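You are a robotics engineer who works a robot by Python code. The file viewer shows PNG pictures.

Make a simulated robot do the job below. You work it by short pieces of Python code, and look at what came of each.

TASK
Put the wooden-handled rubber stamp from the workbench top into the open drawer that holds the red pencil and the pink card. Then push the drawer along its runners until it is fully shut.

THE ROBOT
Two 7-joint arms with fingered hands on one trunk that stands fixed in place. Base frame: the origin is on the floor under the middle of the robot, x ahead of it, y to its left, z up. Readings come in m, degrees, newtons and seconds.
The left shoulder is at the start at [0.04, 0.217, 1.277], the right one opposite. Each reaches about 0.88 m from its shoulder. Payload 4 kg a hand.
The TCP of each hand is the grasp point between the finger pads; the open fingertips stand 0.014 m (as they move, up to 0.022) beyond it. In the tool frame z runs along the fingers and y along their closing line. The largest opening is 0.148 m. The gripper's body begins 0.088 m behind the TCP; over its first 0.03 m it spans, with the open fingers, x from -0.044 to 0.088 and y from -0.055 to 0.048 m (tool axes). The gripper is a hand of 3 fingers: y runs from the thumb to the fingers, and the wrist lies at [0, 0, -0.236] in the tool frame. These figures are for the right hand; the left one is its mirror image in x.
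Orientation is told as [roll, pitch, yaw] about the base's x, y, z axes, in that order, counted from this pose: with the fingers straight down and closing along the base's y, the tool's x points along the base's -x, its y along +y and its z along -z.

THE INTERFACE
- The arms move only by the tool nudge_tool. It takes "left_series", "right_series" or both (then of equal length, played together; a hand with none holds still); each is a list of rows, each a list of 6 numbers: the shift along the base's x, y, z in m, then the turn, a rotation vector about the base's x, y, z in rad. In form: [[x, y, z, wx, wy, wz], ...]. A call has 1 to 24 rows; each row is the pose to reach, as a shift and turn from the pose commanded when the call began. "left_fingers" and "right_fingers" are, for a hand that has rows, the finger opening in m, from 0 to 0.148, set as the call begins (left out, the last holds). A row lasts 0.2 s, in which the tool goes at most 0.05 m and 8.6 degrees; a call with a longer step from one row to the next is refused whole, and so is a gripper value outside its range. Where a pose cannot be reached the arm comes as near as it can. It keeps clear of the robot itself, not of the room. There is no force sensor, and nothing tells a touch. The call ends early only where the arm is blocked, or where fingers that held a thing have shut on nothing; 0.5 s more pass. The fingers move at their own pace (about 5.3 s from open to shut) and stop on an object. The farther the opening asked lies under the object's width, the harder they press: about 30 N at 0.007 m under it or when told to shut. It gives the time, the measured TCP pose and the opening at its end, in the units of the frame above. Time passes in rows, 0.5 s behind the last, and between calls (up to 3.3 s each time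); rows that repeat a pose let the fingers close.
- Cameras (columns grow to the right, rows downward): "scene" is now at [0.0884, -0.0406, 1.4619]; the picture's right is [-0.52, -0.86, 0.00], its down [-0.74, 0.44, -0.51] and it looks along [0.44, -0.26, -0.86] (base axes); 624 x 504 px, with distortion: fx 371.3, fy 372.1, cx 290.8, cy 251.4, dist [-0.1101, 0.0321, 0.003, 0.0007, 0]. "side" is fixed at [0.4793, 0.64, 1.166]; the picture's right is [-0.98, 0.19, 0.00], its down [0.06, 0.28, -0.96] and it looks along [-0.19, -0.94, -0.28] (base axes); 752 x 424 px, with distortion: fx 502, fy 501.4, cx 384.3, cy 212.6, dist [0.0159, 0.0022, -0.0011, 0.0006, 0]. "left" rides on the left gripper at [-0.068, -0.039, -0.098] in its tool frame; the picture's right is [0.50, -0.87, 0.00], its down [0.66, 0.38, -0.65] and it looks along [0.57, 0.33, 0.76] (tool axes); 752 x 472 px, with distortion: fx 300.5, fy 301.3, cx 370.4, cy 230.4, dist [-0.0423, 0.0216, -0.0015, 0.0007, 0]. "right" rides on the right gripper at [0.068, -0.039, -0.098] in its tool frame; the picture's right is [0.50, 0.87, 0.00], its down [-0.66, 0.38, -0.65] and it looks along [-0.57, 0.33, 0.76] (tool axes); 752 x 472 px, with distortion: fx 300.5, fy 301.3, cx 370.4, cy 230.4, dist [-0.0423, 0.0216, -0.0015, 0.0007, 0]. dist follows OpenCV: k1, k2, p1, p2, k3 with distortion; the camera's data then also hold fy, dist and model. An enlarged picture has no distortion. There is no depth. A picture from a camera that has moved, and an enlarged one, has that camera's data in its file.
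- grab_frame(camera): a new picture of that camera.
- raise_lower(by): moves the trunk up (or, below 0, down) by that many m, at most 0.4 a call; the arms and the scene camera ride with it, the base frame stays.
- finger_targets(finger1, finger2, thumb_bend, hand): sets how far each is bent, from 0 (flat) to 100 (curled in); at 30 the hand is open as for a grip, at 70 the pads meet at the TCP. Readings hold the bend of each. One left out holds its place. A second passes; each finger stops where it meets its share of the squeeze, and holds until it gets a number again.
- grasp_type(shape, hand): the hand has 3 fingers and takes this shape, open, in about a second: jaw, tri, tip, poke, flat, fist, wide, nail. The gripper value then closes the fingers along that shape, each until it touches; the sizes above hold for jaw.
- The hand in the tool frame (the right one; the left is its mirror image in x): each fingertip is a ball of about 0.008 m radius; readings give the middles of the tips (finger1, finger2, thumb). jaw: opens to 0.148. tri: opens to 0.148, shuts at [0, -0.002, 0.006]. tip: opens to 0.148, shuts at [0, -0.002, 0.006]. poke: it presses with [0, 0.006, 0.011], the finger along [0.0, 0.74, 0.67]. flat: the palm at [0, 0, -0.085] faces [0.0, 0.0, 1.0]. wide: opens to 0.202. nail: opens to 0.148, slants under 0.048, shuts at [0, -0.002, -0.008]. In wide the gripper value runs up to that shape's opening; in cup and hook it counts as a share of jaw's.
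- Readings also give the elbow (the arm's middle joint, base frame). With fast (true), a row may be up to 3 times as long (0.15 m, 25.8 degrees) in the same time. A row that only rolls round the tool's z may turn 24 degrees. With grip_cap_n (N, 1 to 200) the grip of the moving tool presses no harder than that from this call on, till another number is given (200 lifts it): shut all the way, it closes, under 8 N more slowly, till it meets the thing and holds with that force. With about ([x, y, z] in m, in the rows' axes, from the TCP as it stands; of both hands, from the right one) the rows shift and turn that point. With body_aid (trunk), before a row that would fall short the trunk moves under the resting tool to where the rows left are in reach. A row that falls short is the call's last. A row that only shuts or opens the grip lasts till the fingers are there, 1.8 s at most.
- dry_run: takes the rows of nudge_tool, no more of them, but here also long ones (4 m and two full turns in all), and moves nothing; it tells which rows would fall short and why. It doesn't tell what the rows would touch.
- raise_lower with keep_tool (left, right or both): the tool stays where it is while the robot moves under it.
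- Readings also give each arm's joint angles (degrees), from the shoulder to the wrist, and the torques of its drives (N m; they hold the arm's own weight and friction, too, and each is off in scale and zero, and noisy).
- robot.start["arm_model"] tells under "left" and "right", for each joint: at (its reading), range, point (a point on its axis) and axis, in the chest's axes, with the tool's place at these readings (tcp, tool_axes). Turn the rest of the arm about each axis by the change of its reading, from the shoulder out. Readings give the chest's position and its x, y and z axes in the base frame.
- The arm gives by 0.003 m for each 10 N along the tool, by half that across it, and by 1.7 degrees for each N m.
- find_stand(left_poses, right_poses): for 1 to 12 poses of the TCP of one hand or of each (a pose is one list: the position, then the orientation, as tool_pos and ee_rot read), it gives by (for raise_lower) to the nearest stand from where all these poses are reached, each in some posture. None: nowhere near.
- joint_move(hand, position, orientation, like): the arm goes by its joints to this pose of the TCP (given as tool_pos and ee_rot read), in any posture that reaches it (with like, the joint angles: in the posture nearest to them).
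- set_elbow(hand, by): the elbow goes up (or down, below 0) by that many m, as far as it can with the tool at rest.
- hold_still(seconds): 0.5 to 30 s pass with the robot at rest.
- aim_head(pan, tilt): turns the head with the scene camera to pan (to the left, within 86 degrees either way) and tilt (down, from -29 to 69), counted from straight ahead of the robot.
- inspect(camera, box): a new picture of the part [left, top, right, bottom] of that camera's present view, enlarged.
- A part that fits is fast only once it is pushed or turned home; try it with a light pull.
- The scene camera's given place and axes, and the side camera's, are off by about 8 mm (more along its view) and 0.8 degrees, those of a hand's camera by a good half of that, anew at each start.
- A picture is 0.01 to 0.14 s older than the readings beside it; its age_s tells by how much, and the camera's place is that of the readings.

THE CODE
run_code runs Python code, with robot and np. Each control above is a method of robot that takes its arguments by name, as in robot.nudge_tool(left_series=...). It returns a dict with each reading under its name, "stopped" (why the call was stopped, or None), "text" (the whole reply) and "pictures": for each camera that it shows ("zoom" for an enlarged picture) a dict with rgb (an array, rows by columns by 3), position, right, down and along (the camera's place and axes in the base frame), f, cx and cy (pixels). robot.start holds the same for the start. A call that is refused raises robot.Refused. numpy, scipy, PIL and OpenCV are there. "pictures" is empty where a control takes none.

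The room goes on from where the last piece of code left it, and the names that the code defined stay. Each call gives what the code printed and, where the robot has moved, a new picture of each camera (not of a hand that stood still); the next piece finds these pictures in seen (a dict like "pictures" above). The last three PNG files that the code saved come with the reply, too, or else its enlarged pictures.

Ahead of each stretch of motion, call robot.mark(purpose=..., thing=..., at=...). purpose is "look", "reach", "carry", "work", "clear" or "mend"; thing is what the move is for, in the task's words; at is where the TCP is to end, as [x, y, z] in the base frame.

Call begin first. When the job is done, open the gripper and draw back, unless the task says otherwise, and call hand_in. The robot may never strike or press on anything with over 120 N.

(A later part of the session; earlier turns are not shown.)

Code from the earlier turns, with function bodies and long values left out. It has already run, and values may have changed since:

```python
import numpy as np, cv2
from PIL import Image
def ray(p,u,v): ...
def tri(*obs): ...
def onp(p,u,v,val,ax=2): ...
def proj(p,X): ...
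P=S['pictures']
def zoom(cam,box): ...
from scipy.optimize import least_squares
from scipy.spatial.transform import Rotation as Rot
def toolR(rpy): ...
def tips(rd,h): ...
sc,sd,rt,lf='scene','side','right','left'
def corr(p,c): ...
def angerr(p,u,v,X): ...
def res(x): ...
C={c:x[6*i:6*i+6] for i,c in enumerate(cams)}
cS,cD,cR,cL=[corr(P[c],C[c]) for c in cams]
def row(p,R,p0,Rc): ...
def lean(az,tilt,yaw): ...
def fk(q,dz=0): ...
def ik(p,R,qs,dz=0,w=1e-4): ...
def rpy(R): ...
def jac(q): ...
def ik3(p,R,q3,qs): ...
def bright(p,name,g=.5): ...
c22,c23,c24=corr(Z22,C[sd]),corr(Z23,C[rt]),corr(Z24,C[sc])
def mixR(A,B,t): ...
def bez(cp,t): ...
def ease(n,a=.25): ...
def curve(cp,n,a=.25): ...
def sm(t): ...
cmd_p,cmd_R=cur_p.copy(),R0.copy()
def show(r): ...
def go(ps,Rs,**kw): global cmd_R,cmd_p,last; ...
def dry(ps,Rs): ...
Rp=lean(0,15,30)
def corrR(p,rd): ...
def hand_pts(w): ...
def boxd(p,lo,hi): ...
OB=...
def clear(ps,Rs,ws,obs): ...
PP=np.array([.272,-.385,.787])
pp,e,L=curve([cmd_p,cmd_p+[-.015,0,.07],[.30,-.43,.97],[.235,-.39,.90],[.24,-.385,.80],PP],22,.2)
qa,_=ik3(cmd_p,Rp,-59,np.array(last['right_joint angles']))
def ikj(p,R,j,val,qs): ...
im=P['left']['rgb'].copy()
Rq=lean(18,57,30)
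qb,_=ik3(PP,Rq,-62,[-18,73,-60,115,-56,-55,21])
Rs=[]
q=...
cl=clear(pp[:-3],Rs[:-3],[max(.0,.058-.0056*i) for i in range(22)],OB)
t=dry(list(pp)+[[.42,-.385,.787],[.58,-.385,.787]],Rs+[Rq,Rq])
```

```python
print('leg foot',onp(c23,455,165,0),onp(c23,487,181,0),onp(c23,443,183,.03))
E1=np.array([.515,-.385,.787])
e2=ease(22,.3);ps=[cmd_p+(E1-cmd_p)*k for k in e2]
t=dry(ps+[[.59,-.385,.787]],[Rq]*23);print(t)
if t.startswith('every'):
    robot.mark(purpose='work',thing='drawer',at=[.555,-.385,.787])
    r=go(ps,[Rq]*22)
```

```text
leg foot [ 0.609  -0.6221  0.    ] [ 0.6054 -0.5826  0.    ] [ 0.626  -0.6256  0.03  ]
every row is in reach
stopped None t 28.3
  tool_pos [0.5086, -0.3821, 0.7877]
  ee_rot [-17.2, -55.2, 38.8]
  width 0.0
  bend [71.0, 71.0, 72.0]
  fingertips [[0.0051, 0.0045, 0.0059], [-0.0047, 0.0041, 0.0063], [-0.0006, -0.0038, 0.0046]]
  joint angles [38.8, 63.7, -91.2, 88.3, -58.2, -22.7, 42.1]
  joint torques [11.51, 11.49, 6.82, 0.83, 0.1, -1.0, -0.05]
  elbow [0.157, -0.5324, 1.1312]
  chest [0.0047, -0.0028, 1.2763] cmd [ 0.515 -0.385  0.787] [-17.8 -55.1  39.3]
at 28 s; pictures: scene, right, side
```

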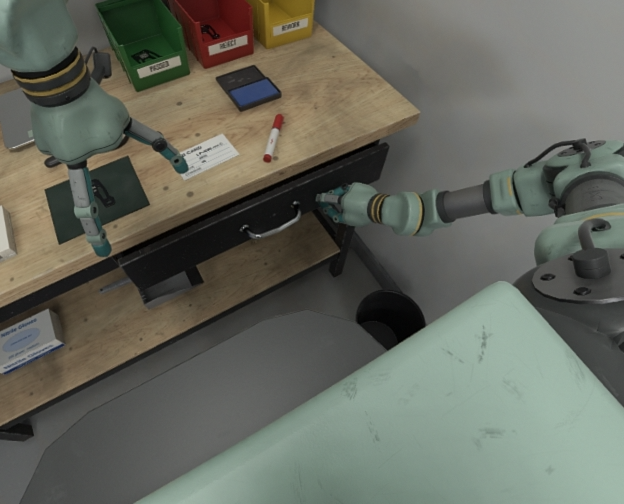

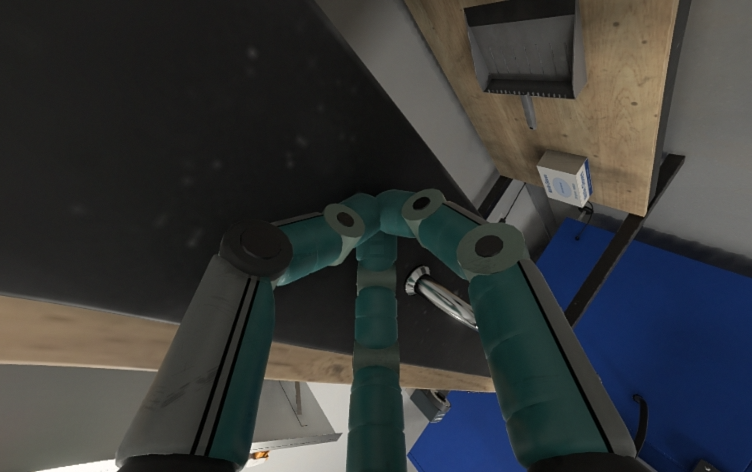

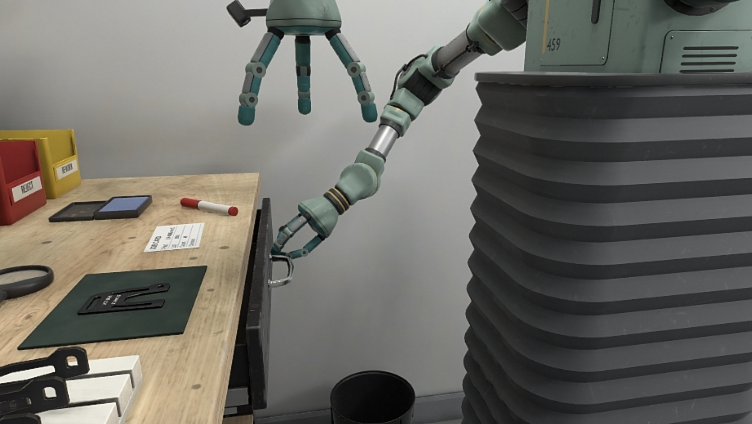

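```python
rdE=last
B1=zoom('scene',[85,235,175,310]);bright(B1,'a.png',.5)
B2=zoom('scene',[325,115,425,215]);bright(B2,'b.png',.5)
B3=zoom('side',[205,300,305,424]);bright(B3,'c.png',.5)
print(B1['position'],B1['along'])
```

```text
[ 0.0876 -0.0399  1.4615] [ 0.4368 -0.2629 -0.8603]
at 28 s; pictures: a.png, b.png, c.png
```

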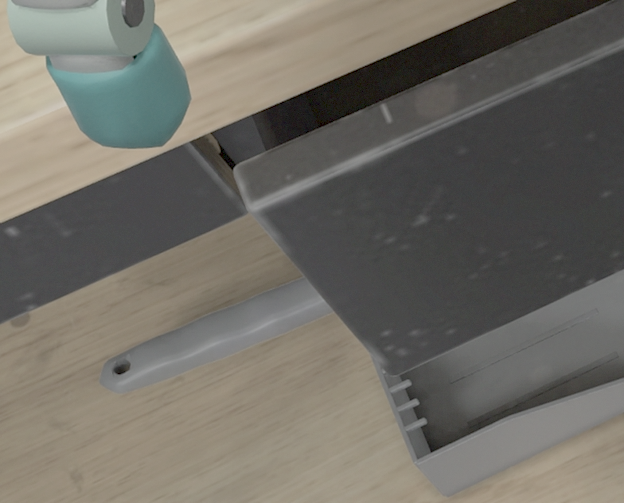

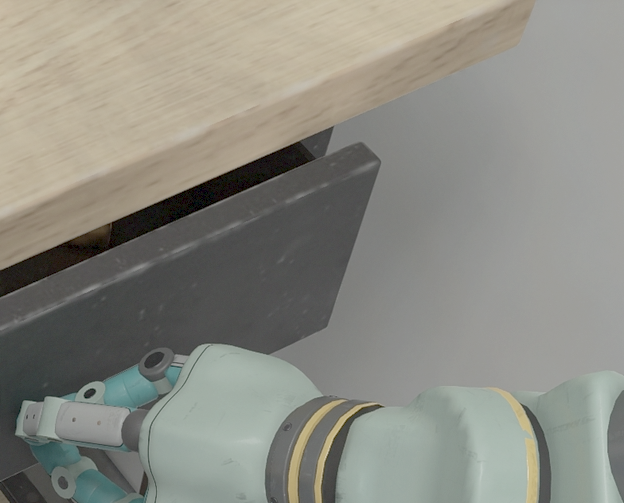

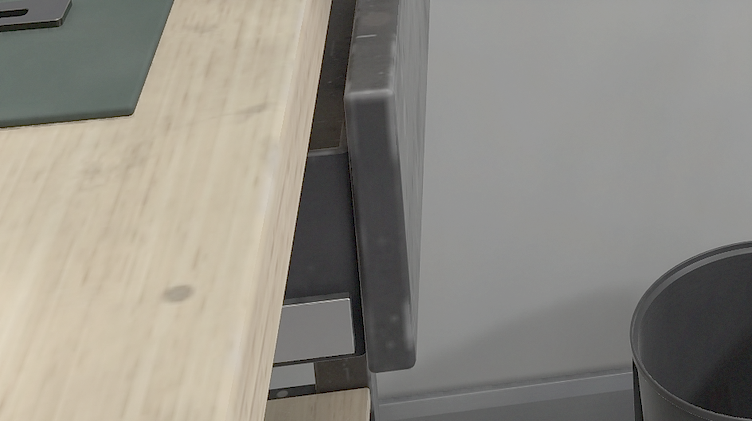

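```python
b1,b2,b3=corr(B1,C[sc]),corr(B2,C[sc]),corr(B3,C[sd])
print('front top-left outer',tri((b1,248,209),(b3,393,92)),'bottom',tri((b1,390,376),(b3,415,367)),'right',onp(b2,381,161,.8575))
print('neighbour',onp(b1,245,214,.742),onp(b1,0,321,.742),onp(b1,187,144,.608,0),onp(b1,245,214,.59,0))
print('stamp corner',onp(b2,108,246,.76))
print('shelf corner',onp(b3,369,389,-.6,1),'leg',onp(b3,368,370,-.583,1))
def hand2():
    o=hand_pts(0.0)[:18]
    for a in(30,150,270):
        u=np.array([np.cos(np.radians(a)),np.sin(np.radians(a)),0]);o+=[(u*.038+[0,0,-.105],.018)]
    return o+[(np.array([0,0,-.125]),.045),(np.array([0,0,-.236]),.06)]
for tilt in(57,65,70,74):
    R=lean(18,tilt,30)
    print(tilt,[round(min(boxd(np.array([xs-.015,-.385,.787])+R@h,*OB['bench'])-rr for h,rr in hand2()),3) for xs in(.57,.59,.61,.62)],dry([[.565,-.385,.787],[.61,-.385,.787]],[R,R]))
def wrench(rd,ref):
    J=jac(np.array(rd['right_joint angles']));return J
print(jac(np.array(rdE['right_joint angles']))[0].round(3))
```

```text
front top-left outer (array([0.5258, 0.068 , 0.8586]), [0.0004, 0.0004]) bottom (array([0.5258, 0.0677, 0.7427]), [0.0005, 0.0005]) right [ 0.5253 -0.5679  0.8575]
neighbour [0.608  0.0904 0.742 ] [0.6088 0.1712 0.742 ] [0.608  0.0901 0.7896] [0.59   0.0858 0.7673]
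stamp corner [ 0.6161 -0.487   0.76  ]
shelf corner [ 0.6118 -0.6     0.2303] leg [ 0.6095 -0.583   0.2611]
57 [np.float64(0.026), np.float64(0.016), np.float64(0.008), np.float64(-0.001)] every row is in reach
65 [np.float64(0.032), np.float64(0.023), np.float64(0.016), np.float64(0.012)] every row is in reach
70 [np.float64(0.036), np.float64(0.027), np.float64(0.021), np.float64(0.019)] every row is in reach
74 [np.float64(0.04), np.float64(0.03), np.float64(0.026), np.float64(0.023)] every row is in reach
[ 0.486 -0.103  0.379 -0.095 -0.009 -0.122  0.   ]
at 28 s; pictures: scene, side
```

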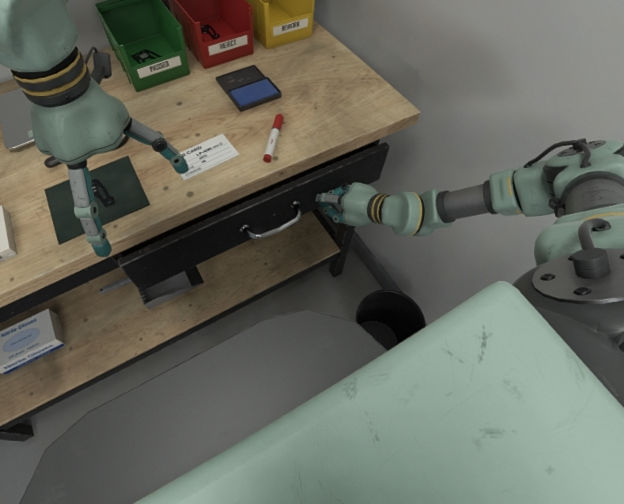

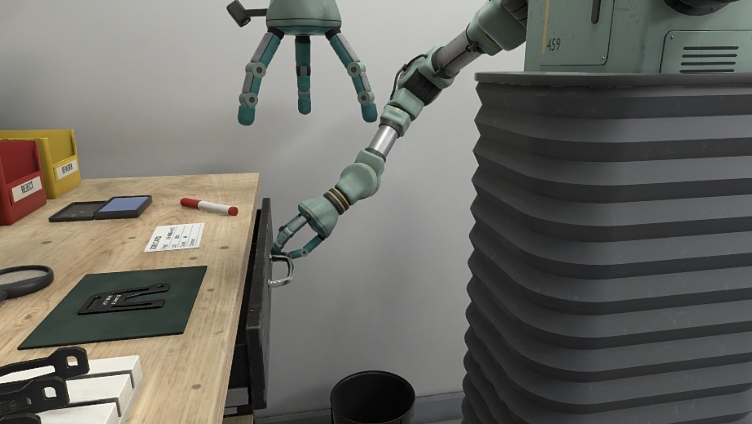

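```python
Rq2=lean(18,68,30);E2=np.array([.583,-.385,.787])
e2=ease(10,.35);ps=[cmd_p+(E2-cmd_p)*k for k in e2];Rs=[mixR(Rq,Rq2,min(1,k)) for k in e2]
t=dry(ps+[[.61,-.385,.787]],Rs+[Rq2]);print(t)
if t.startswith('every'):
    robot.mark(purpose='work',thing='drawer',at=[.59,-.385,.787])
    r=go(ps,Rs)
    B4=zoom('scene',[85,235,175,310]);bright(B4,'a.png',.5)
    B5=zoom('scene',[325,115,425,215]);bright(B5,'b.png',.5)
    B6=zoom('side',[205,300,305,424]);bright(B6,'c.png',.5)
```

```text
every row is in reach
stopped None t 30.9
  tool_pos [0.5809, -0.3821, 0.7887]
  ee_rot [-26.7, -65.2, 47.4]
  width 0.0
  bend [71.0, 70.0, 70.0]
  fingertips [[0.0051, 0.0045, 0.0059], [-0.0047, 0.0041, 0.0063], [-0.0004, -0.0047, 0.0055]]
  joint angles [38.0, 53.8, -86.8, 68.9, -92.4, -29.1, 79.0]
  joint torques [11.59, 9.75, 5.25, 0.73, -0.2, -0.81, 0.0]
  elbow [0.1876, -0.4942, 1.0882]
  chest [0.0052, -0.0021, 1.2769] cmd [ 0.583 -0.385  0.787] [-27.2 -65.1  47.6]
at 31 s; pictures: scene, right, side, a.png, b.png, c.png
```

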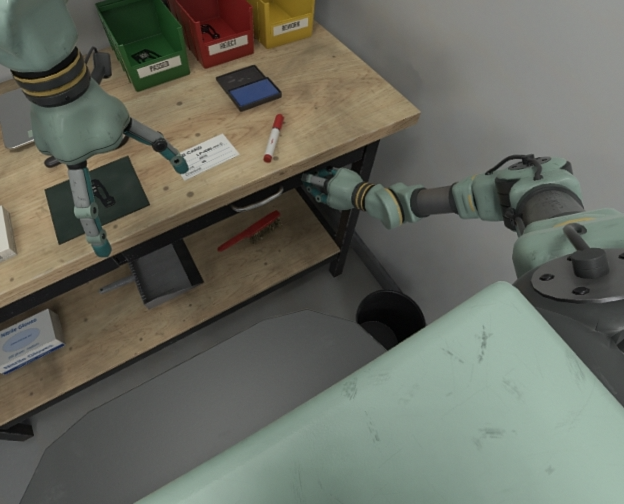

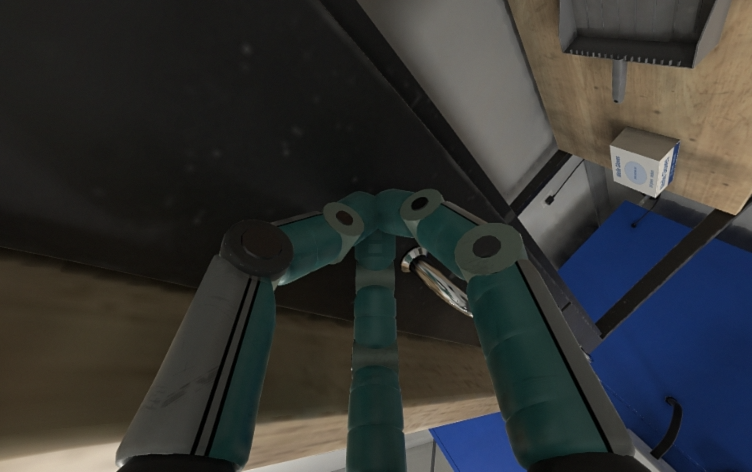

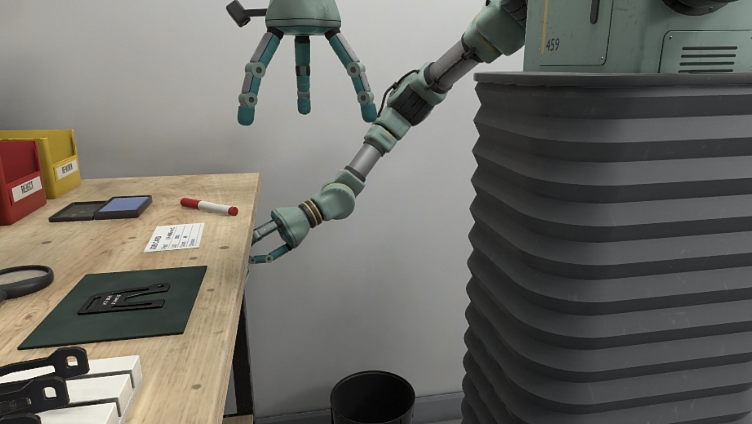

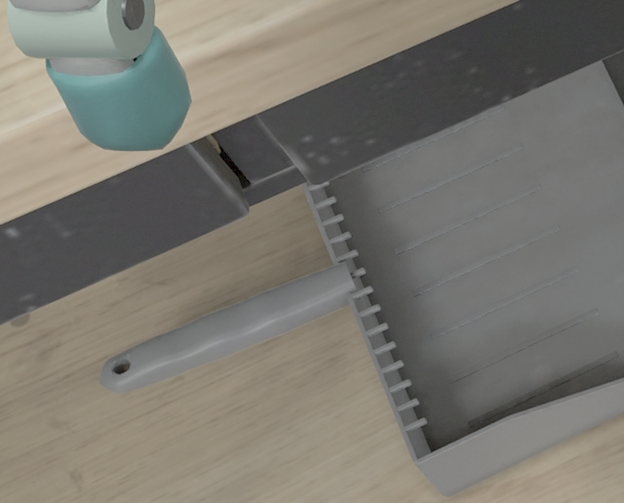

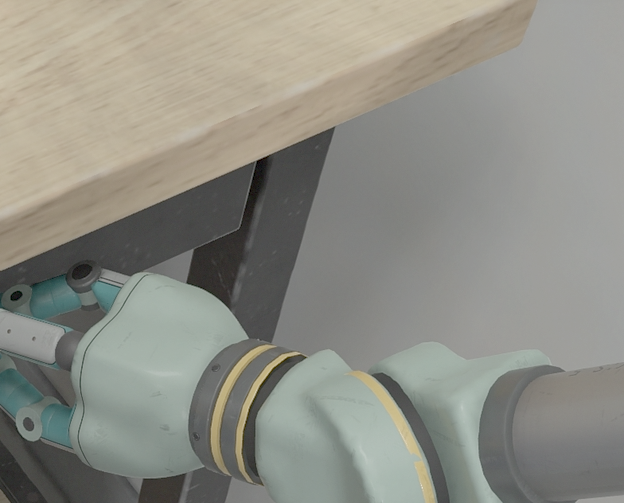

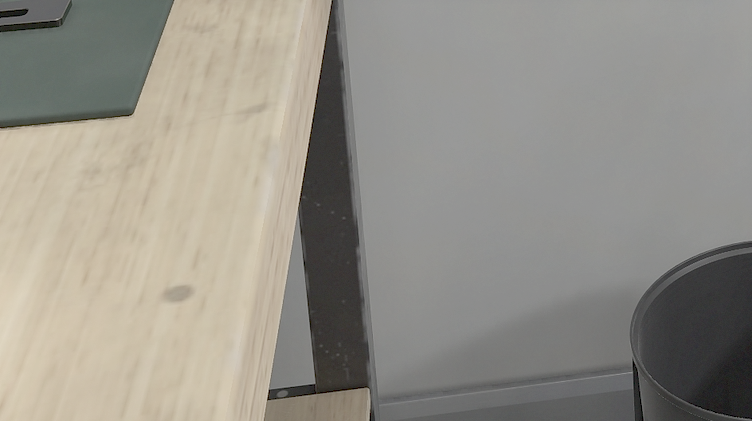

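```python
rdF=last
b4,b5=corr(B4,C[sc]),corr(B5,C[sc])
print('own left',onp(b4,313,185,.7427),onp(b4,603,59,.7427),'own right',onp(b5,239,230,.7427))
print('neighbour',onp(b4,247,213,.7427),onp(b4,0,322,.7427))
B7=zoom('right',[470,170,630,370]);bright(B7,'a.png',.5)
B8=zoom('scene',[0,215,220,345]);bright(B8,'b.png',.5)
B9=zoom('right',[200,0,520,200]);bright(B9,'c.png',.45)
```

```text
own left [0.6073 0.0672 0.7427] [ 0.606  -0.0355  0.7427] own right [ 0.6037 -0.5665  0.7427]
neighbour [0.6078 0.0895 0.7427] [0.6082 0.171  0.7427]
at 31 s; pictures: a.png, b.png, c.png
```

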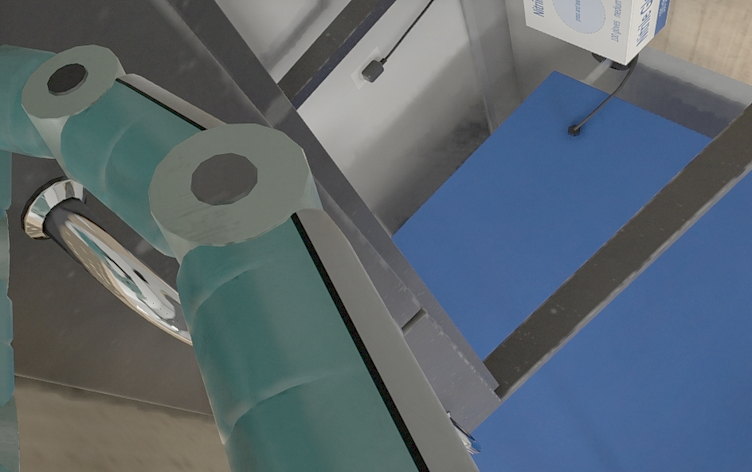

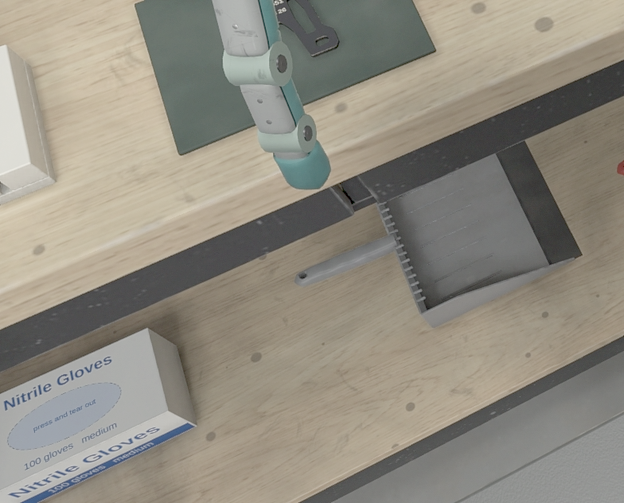

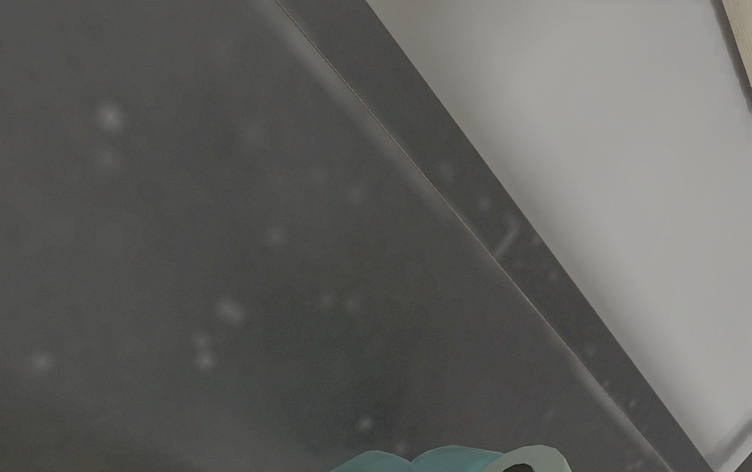

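```python
E3=np.array([.5975,-.385,.787])
robot.mark(purpose='work',thing='drawer',at=[.593,-.383,.788])
r=go([cmd_p+(E3-cmd_p)*k for k in(.25,.55,.8,1)],[Rq2]*4)
B10=zoom('scene',[85,235,175,310]);bright(B10,'a.png',.5)
B11=zoom('scene',[325,115,425,215]);bright(B11,'b.png',.5)
```

```text
stopped None t 32.4
  tool_pos [0.5926, -0.3836, 0.7879]
  ee_rot [-26.5, -65.2, 47.2]
  width 0.0007
  bend [71.0, 71.0, 71.0]
  fingertips [[0.006, 0.0044, 0.005], [-0.0039, 0.006, 0.0049], [0.0001, -0.0047, 0.0032]]
  joint angles [39.8, 52.4, -88.0, 66.2, -94.7, -28.5, 82.2]
  joint torques [14.99, 8.51, 6.09, -0.2, 0.12, -0.8, -0.01]
  elbow [0.1964, -0.4872, 1.0888]
  chest [0.0032, -0.0027, 1.2755] cmd [ 0.5975 -0.385   0.787 ] [-27.2 -65.1  47.6]
at 32 s; pictures: scene, right, side, a.png, b.png
```

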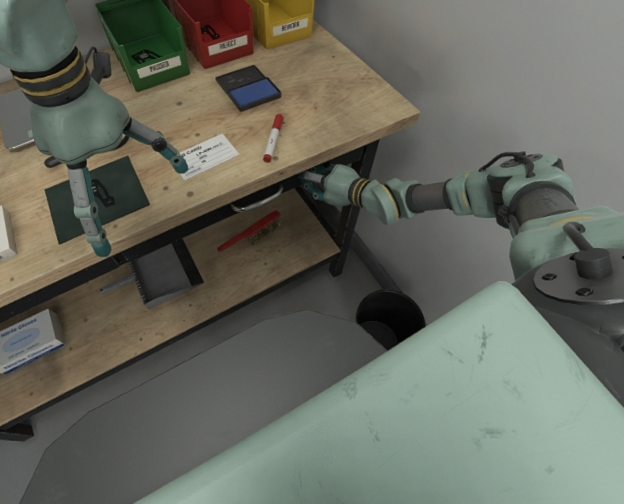

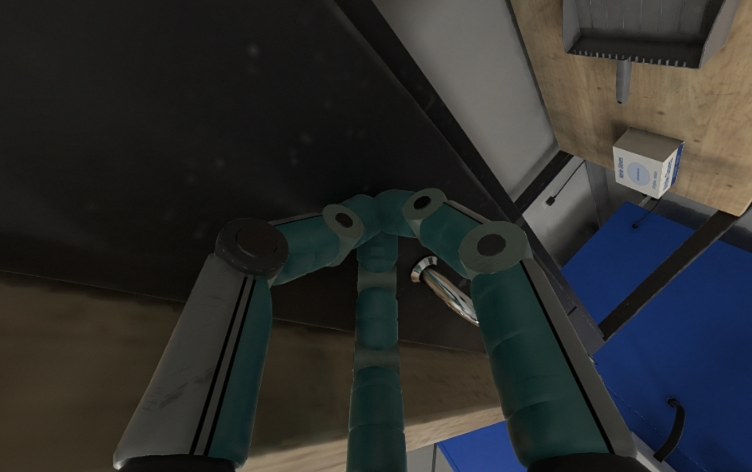

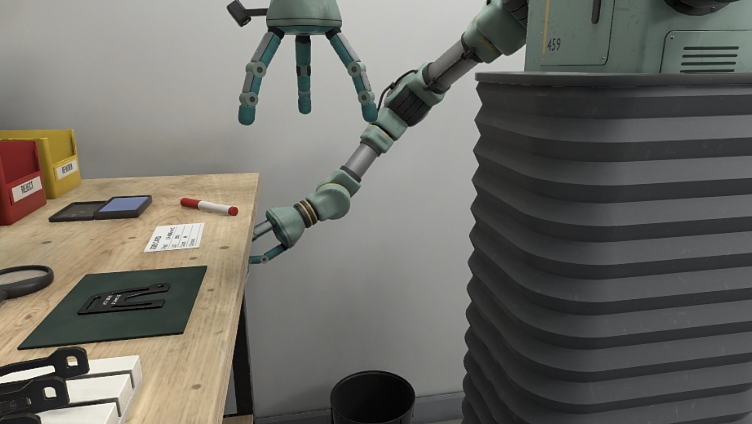

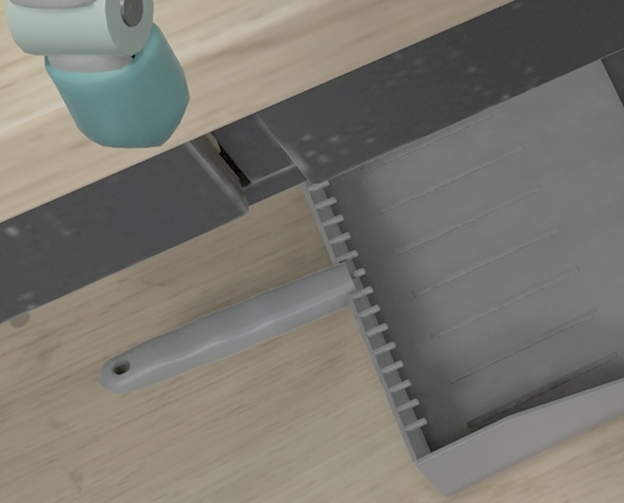

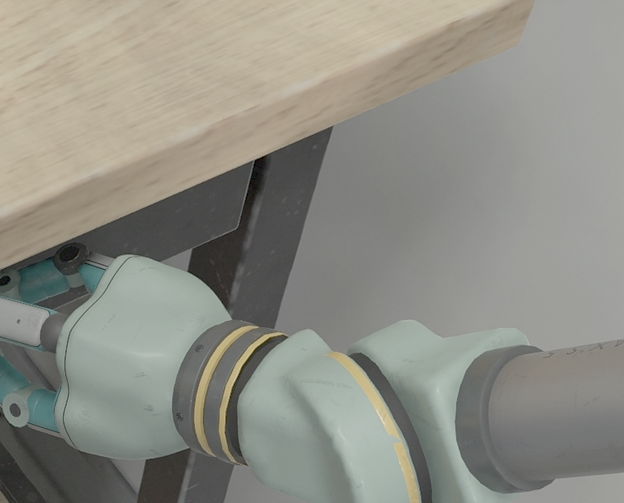

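```python
OUT=np.array([.42,-.405,.84])
pp,e,L=curve([cmd_p,[.50,-.39,.787],OUT],14,.25)
t=dry(pp,[Rq2]*14);print(t)
print(clear(pp,[Rq2]*14,[min(.148,.0056*(i+3)) for i in range(14)],['bench','wall']))
if t.startswith('every'):
    robot.mark(purpose='clear',thing='drawer',at=[float(v) for v in OUT])
    r=go(pp,[Rq2]*14,right_fingers=.148)
```

```text
every row is in reach
{'bench': np.float64(0.017), 'wall': np.float64(0.219)}
stopped None t 35.6
  tool_pos [0.4184, -0.4042, 0.8411]
  ee_rot [-27.2, -65.3, 47.4]
  width 0.1477
  bend [30.0, 30.0, 30.0]
  fingertips [[0.0709, 0.0415, 0.0056], [-0.0711, 0.0406, 0.0059], [-0.0004, -0.0825, 0.0069]]
  joint angles [17.9, 75.4, -80.3, 101.3, -75.1, -43.3, 61.5]
  joint torques [5.0, 15.07, 4.4, 2.17, -0.26, -0.68, -0.04]
  elbow [0.0812, -0.5618, 1.1636]
  chest [0.0061, -0.002, 1.2759] cmd [ 0.42  -0.405  0.84 ] [-27.2 -65.1  47.6]
at 36 s; pictures: scene, right, side
```

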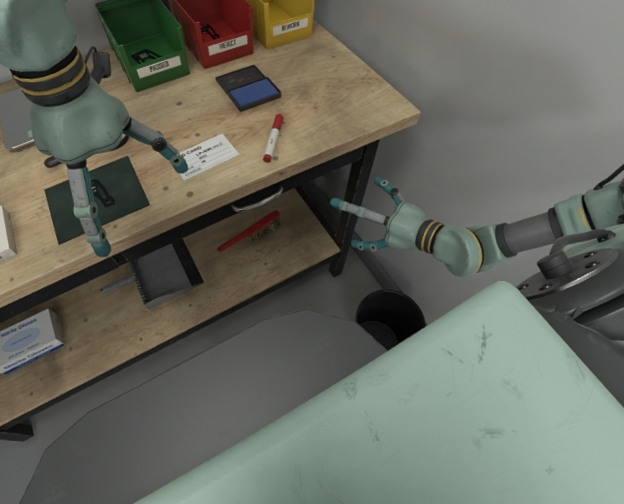

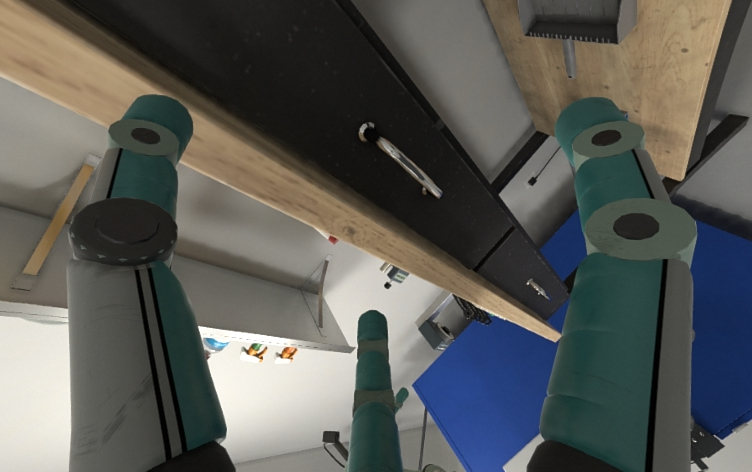

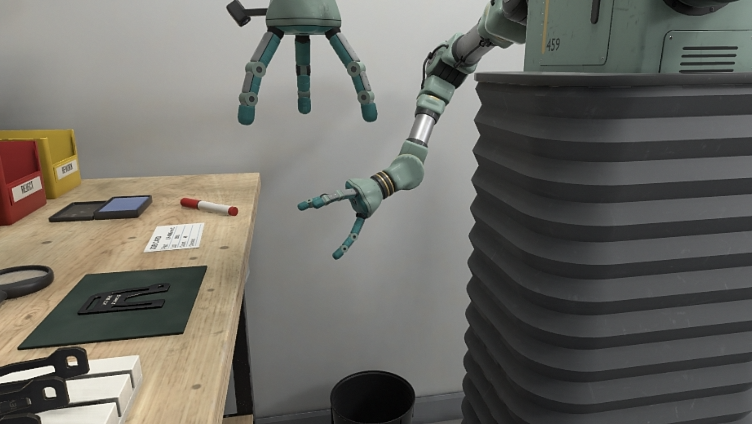

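```python
B12=zoom('scene',[85,235,175,310]);bright(B12,'a.png',.5)
g=robot.grab_frame(camera='scene');print(g['text'][:600])
Image.fromarray(np.hstack([P['scene']['rgb'],g['pictures']['scene']['rgb']])).save('b.png')
bright(robot.grab_frame(camera='right')['pictures']['right'],'c.png',.6)
```

```text
taken
at 36 s; pictures: a.png, b.png, c.png
```

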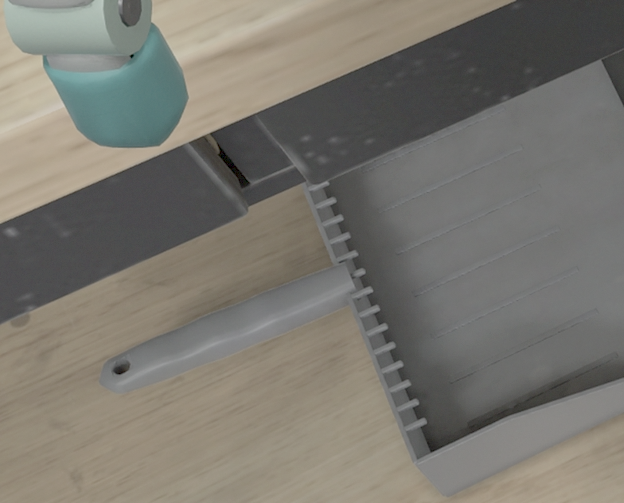

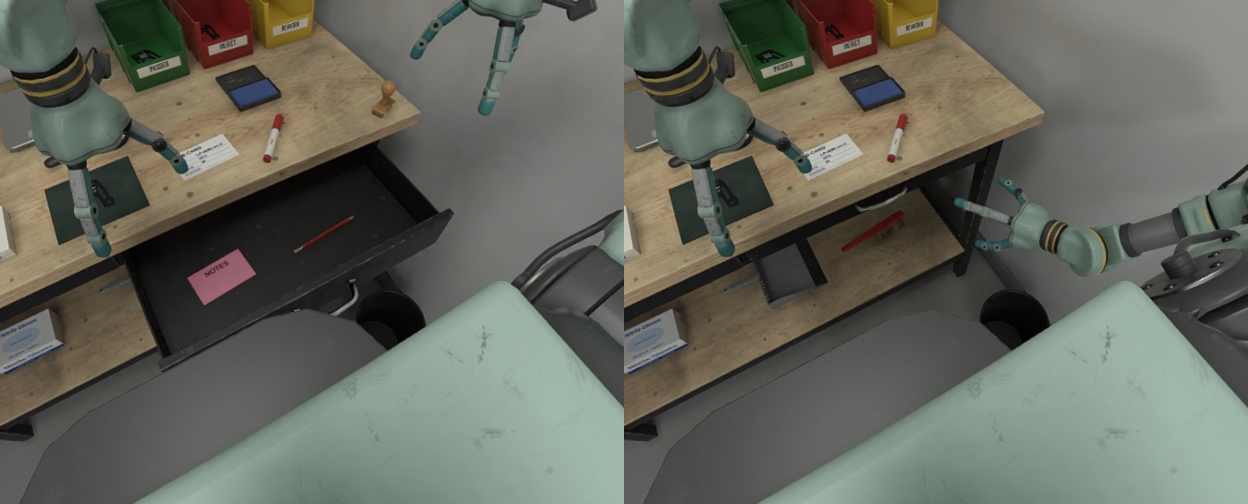

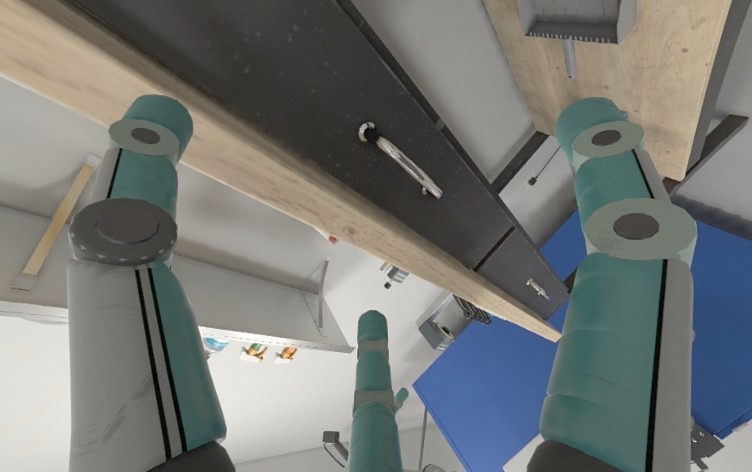

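Request:
hand_in()

```text
Handed in.
```

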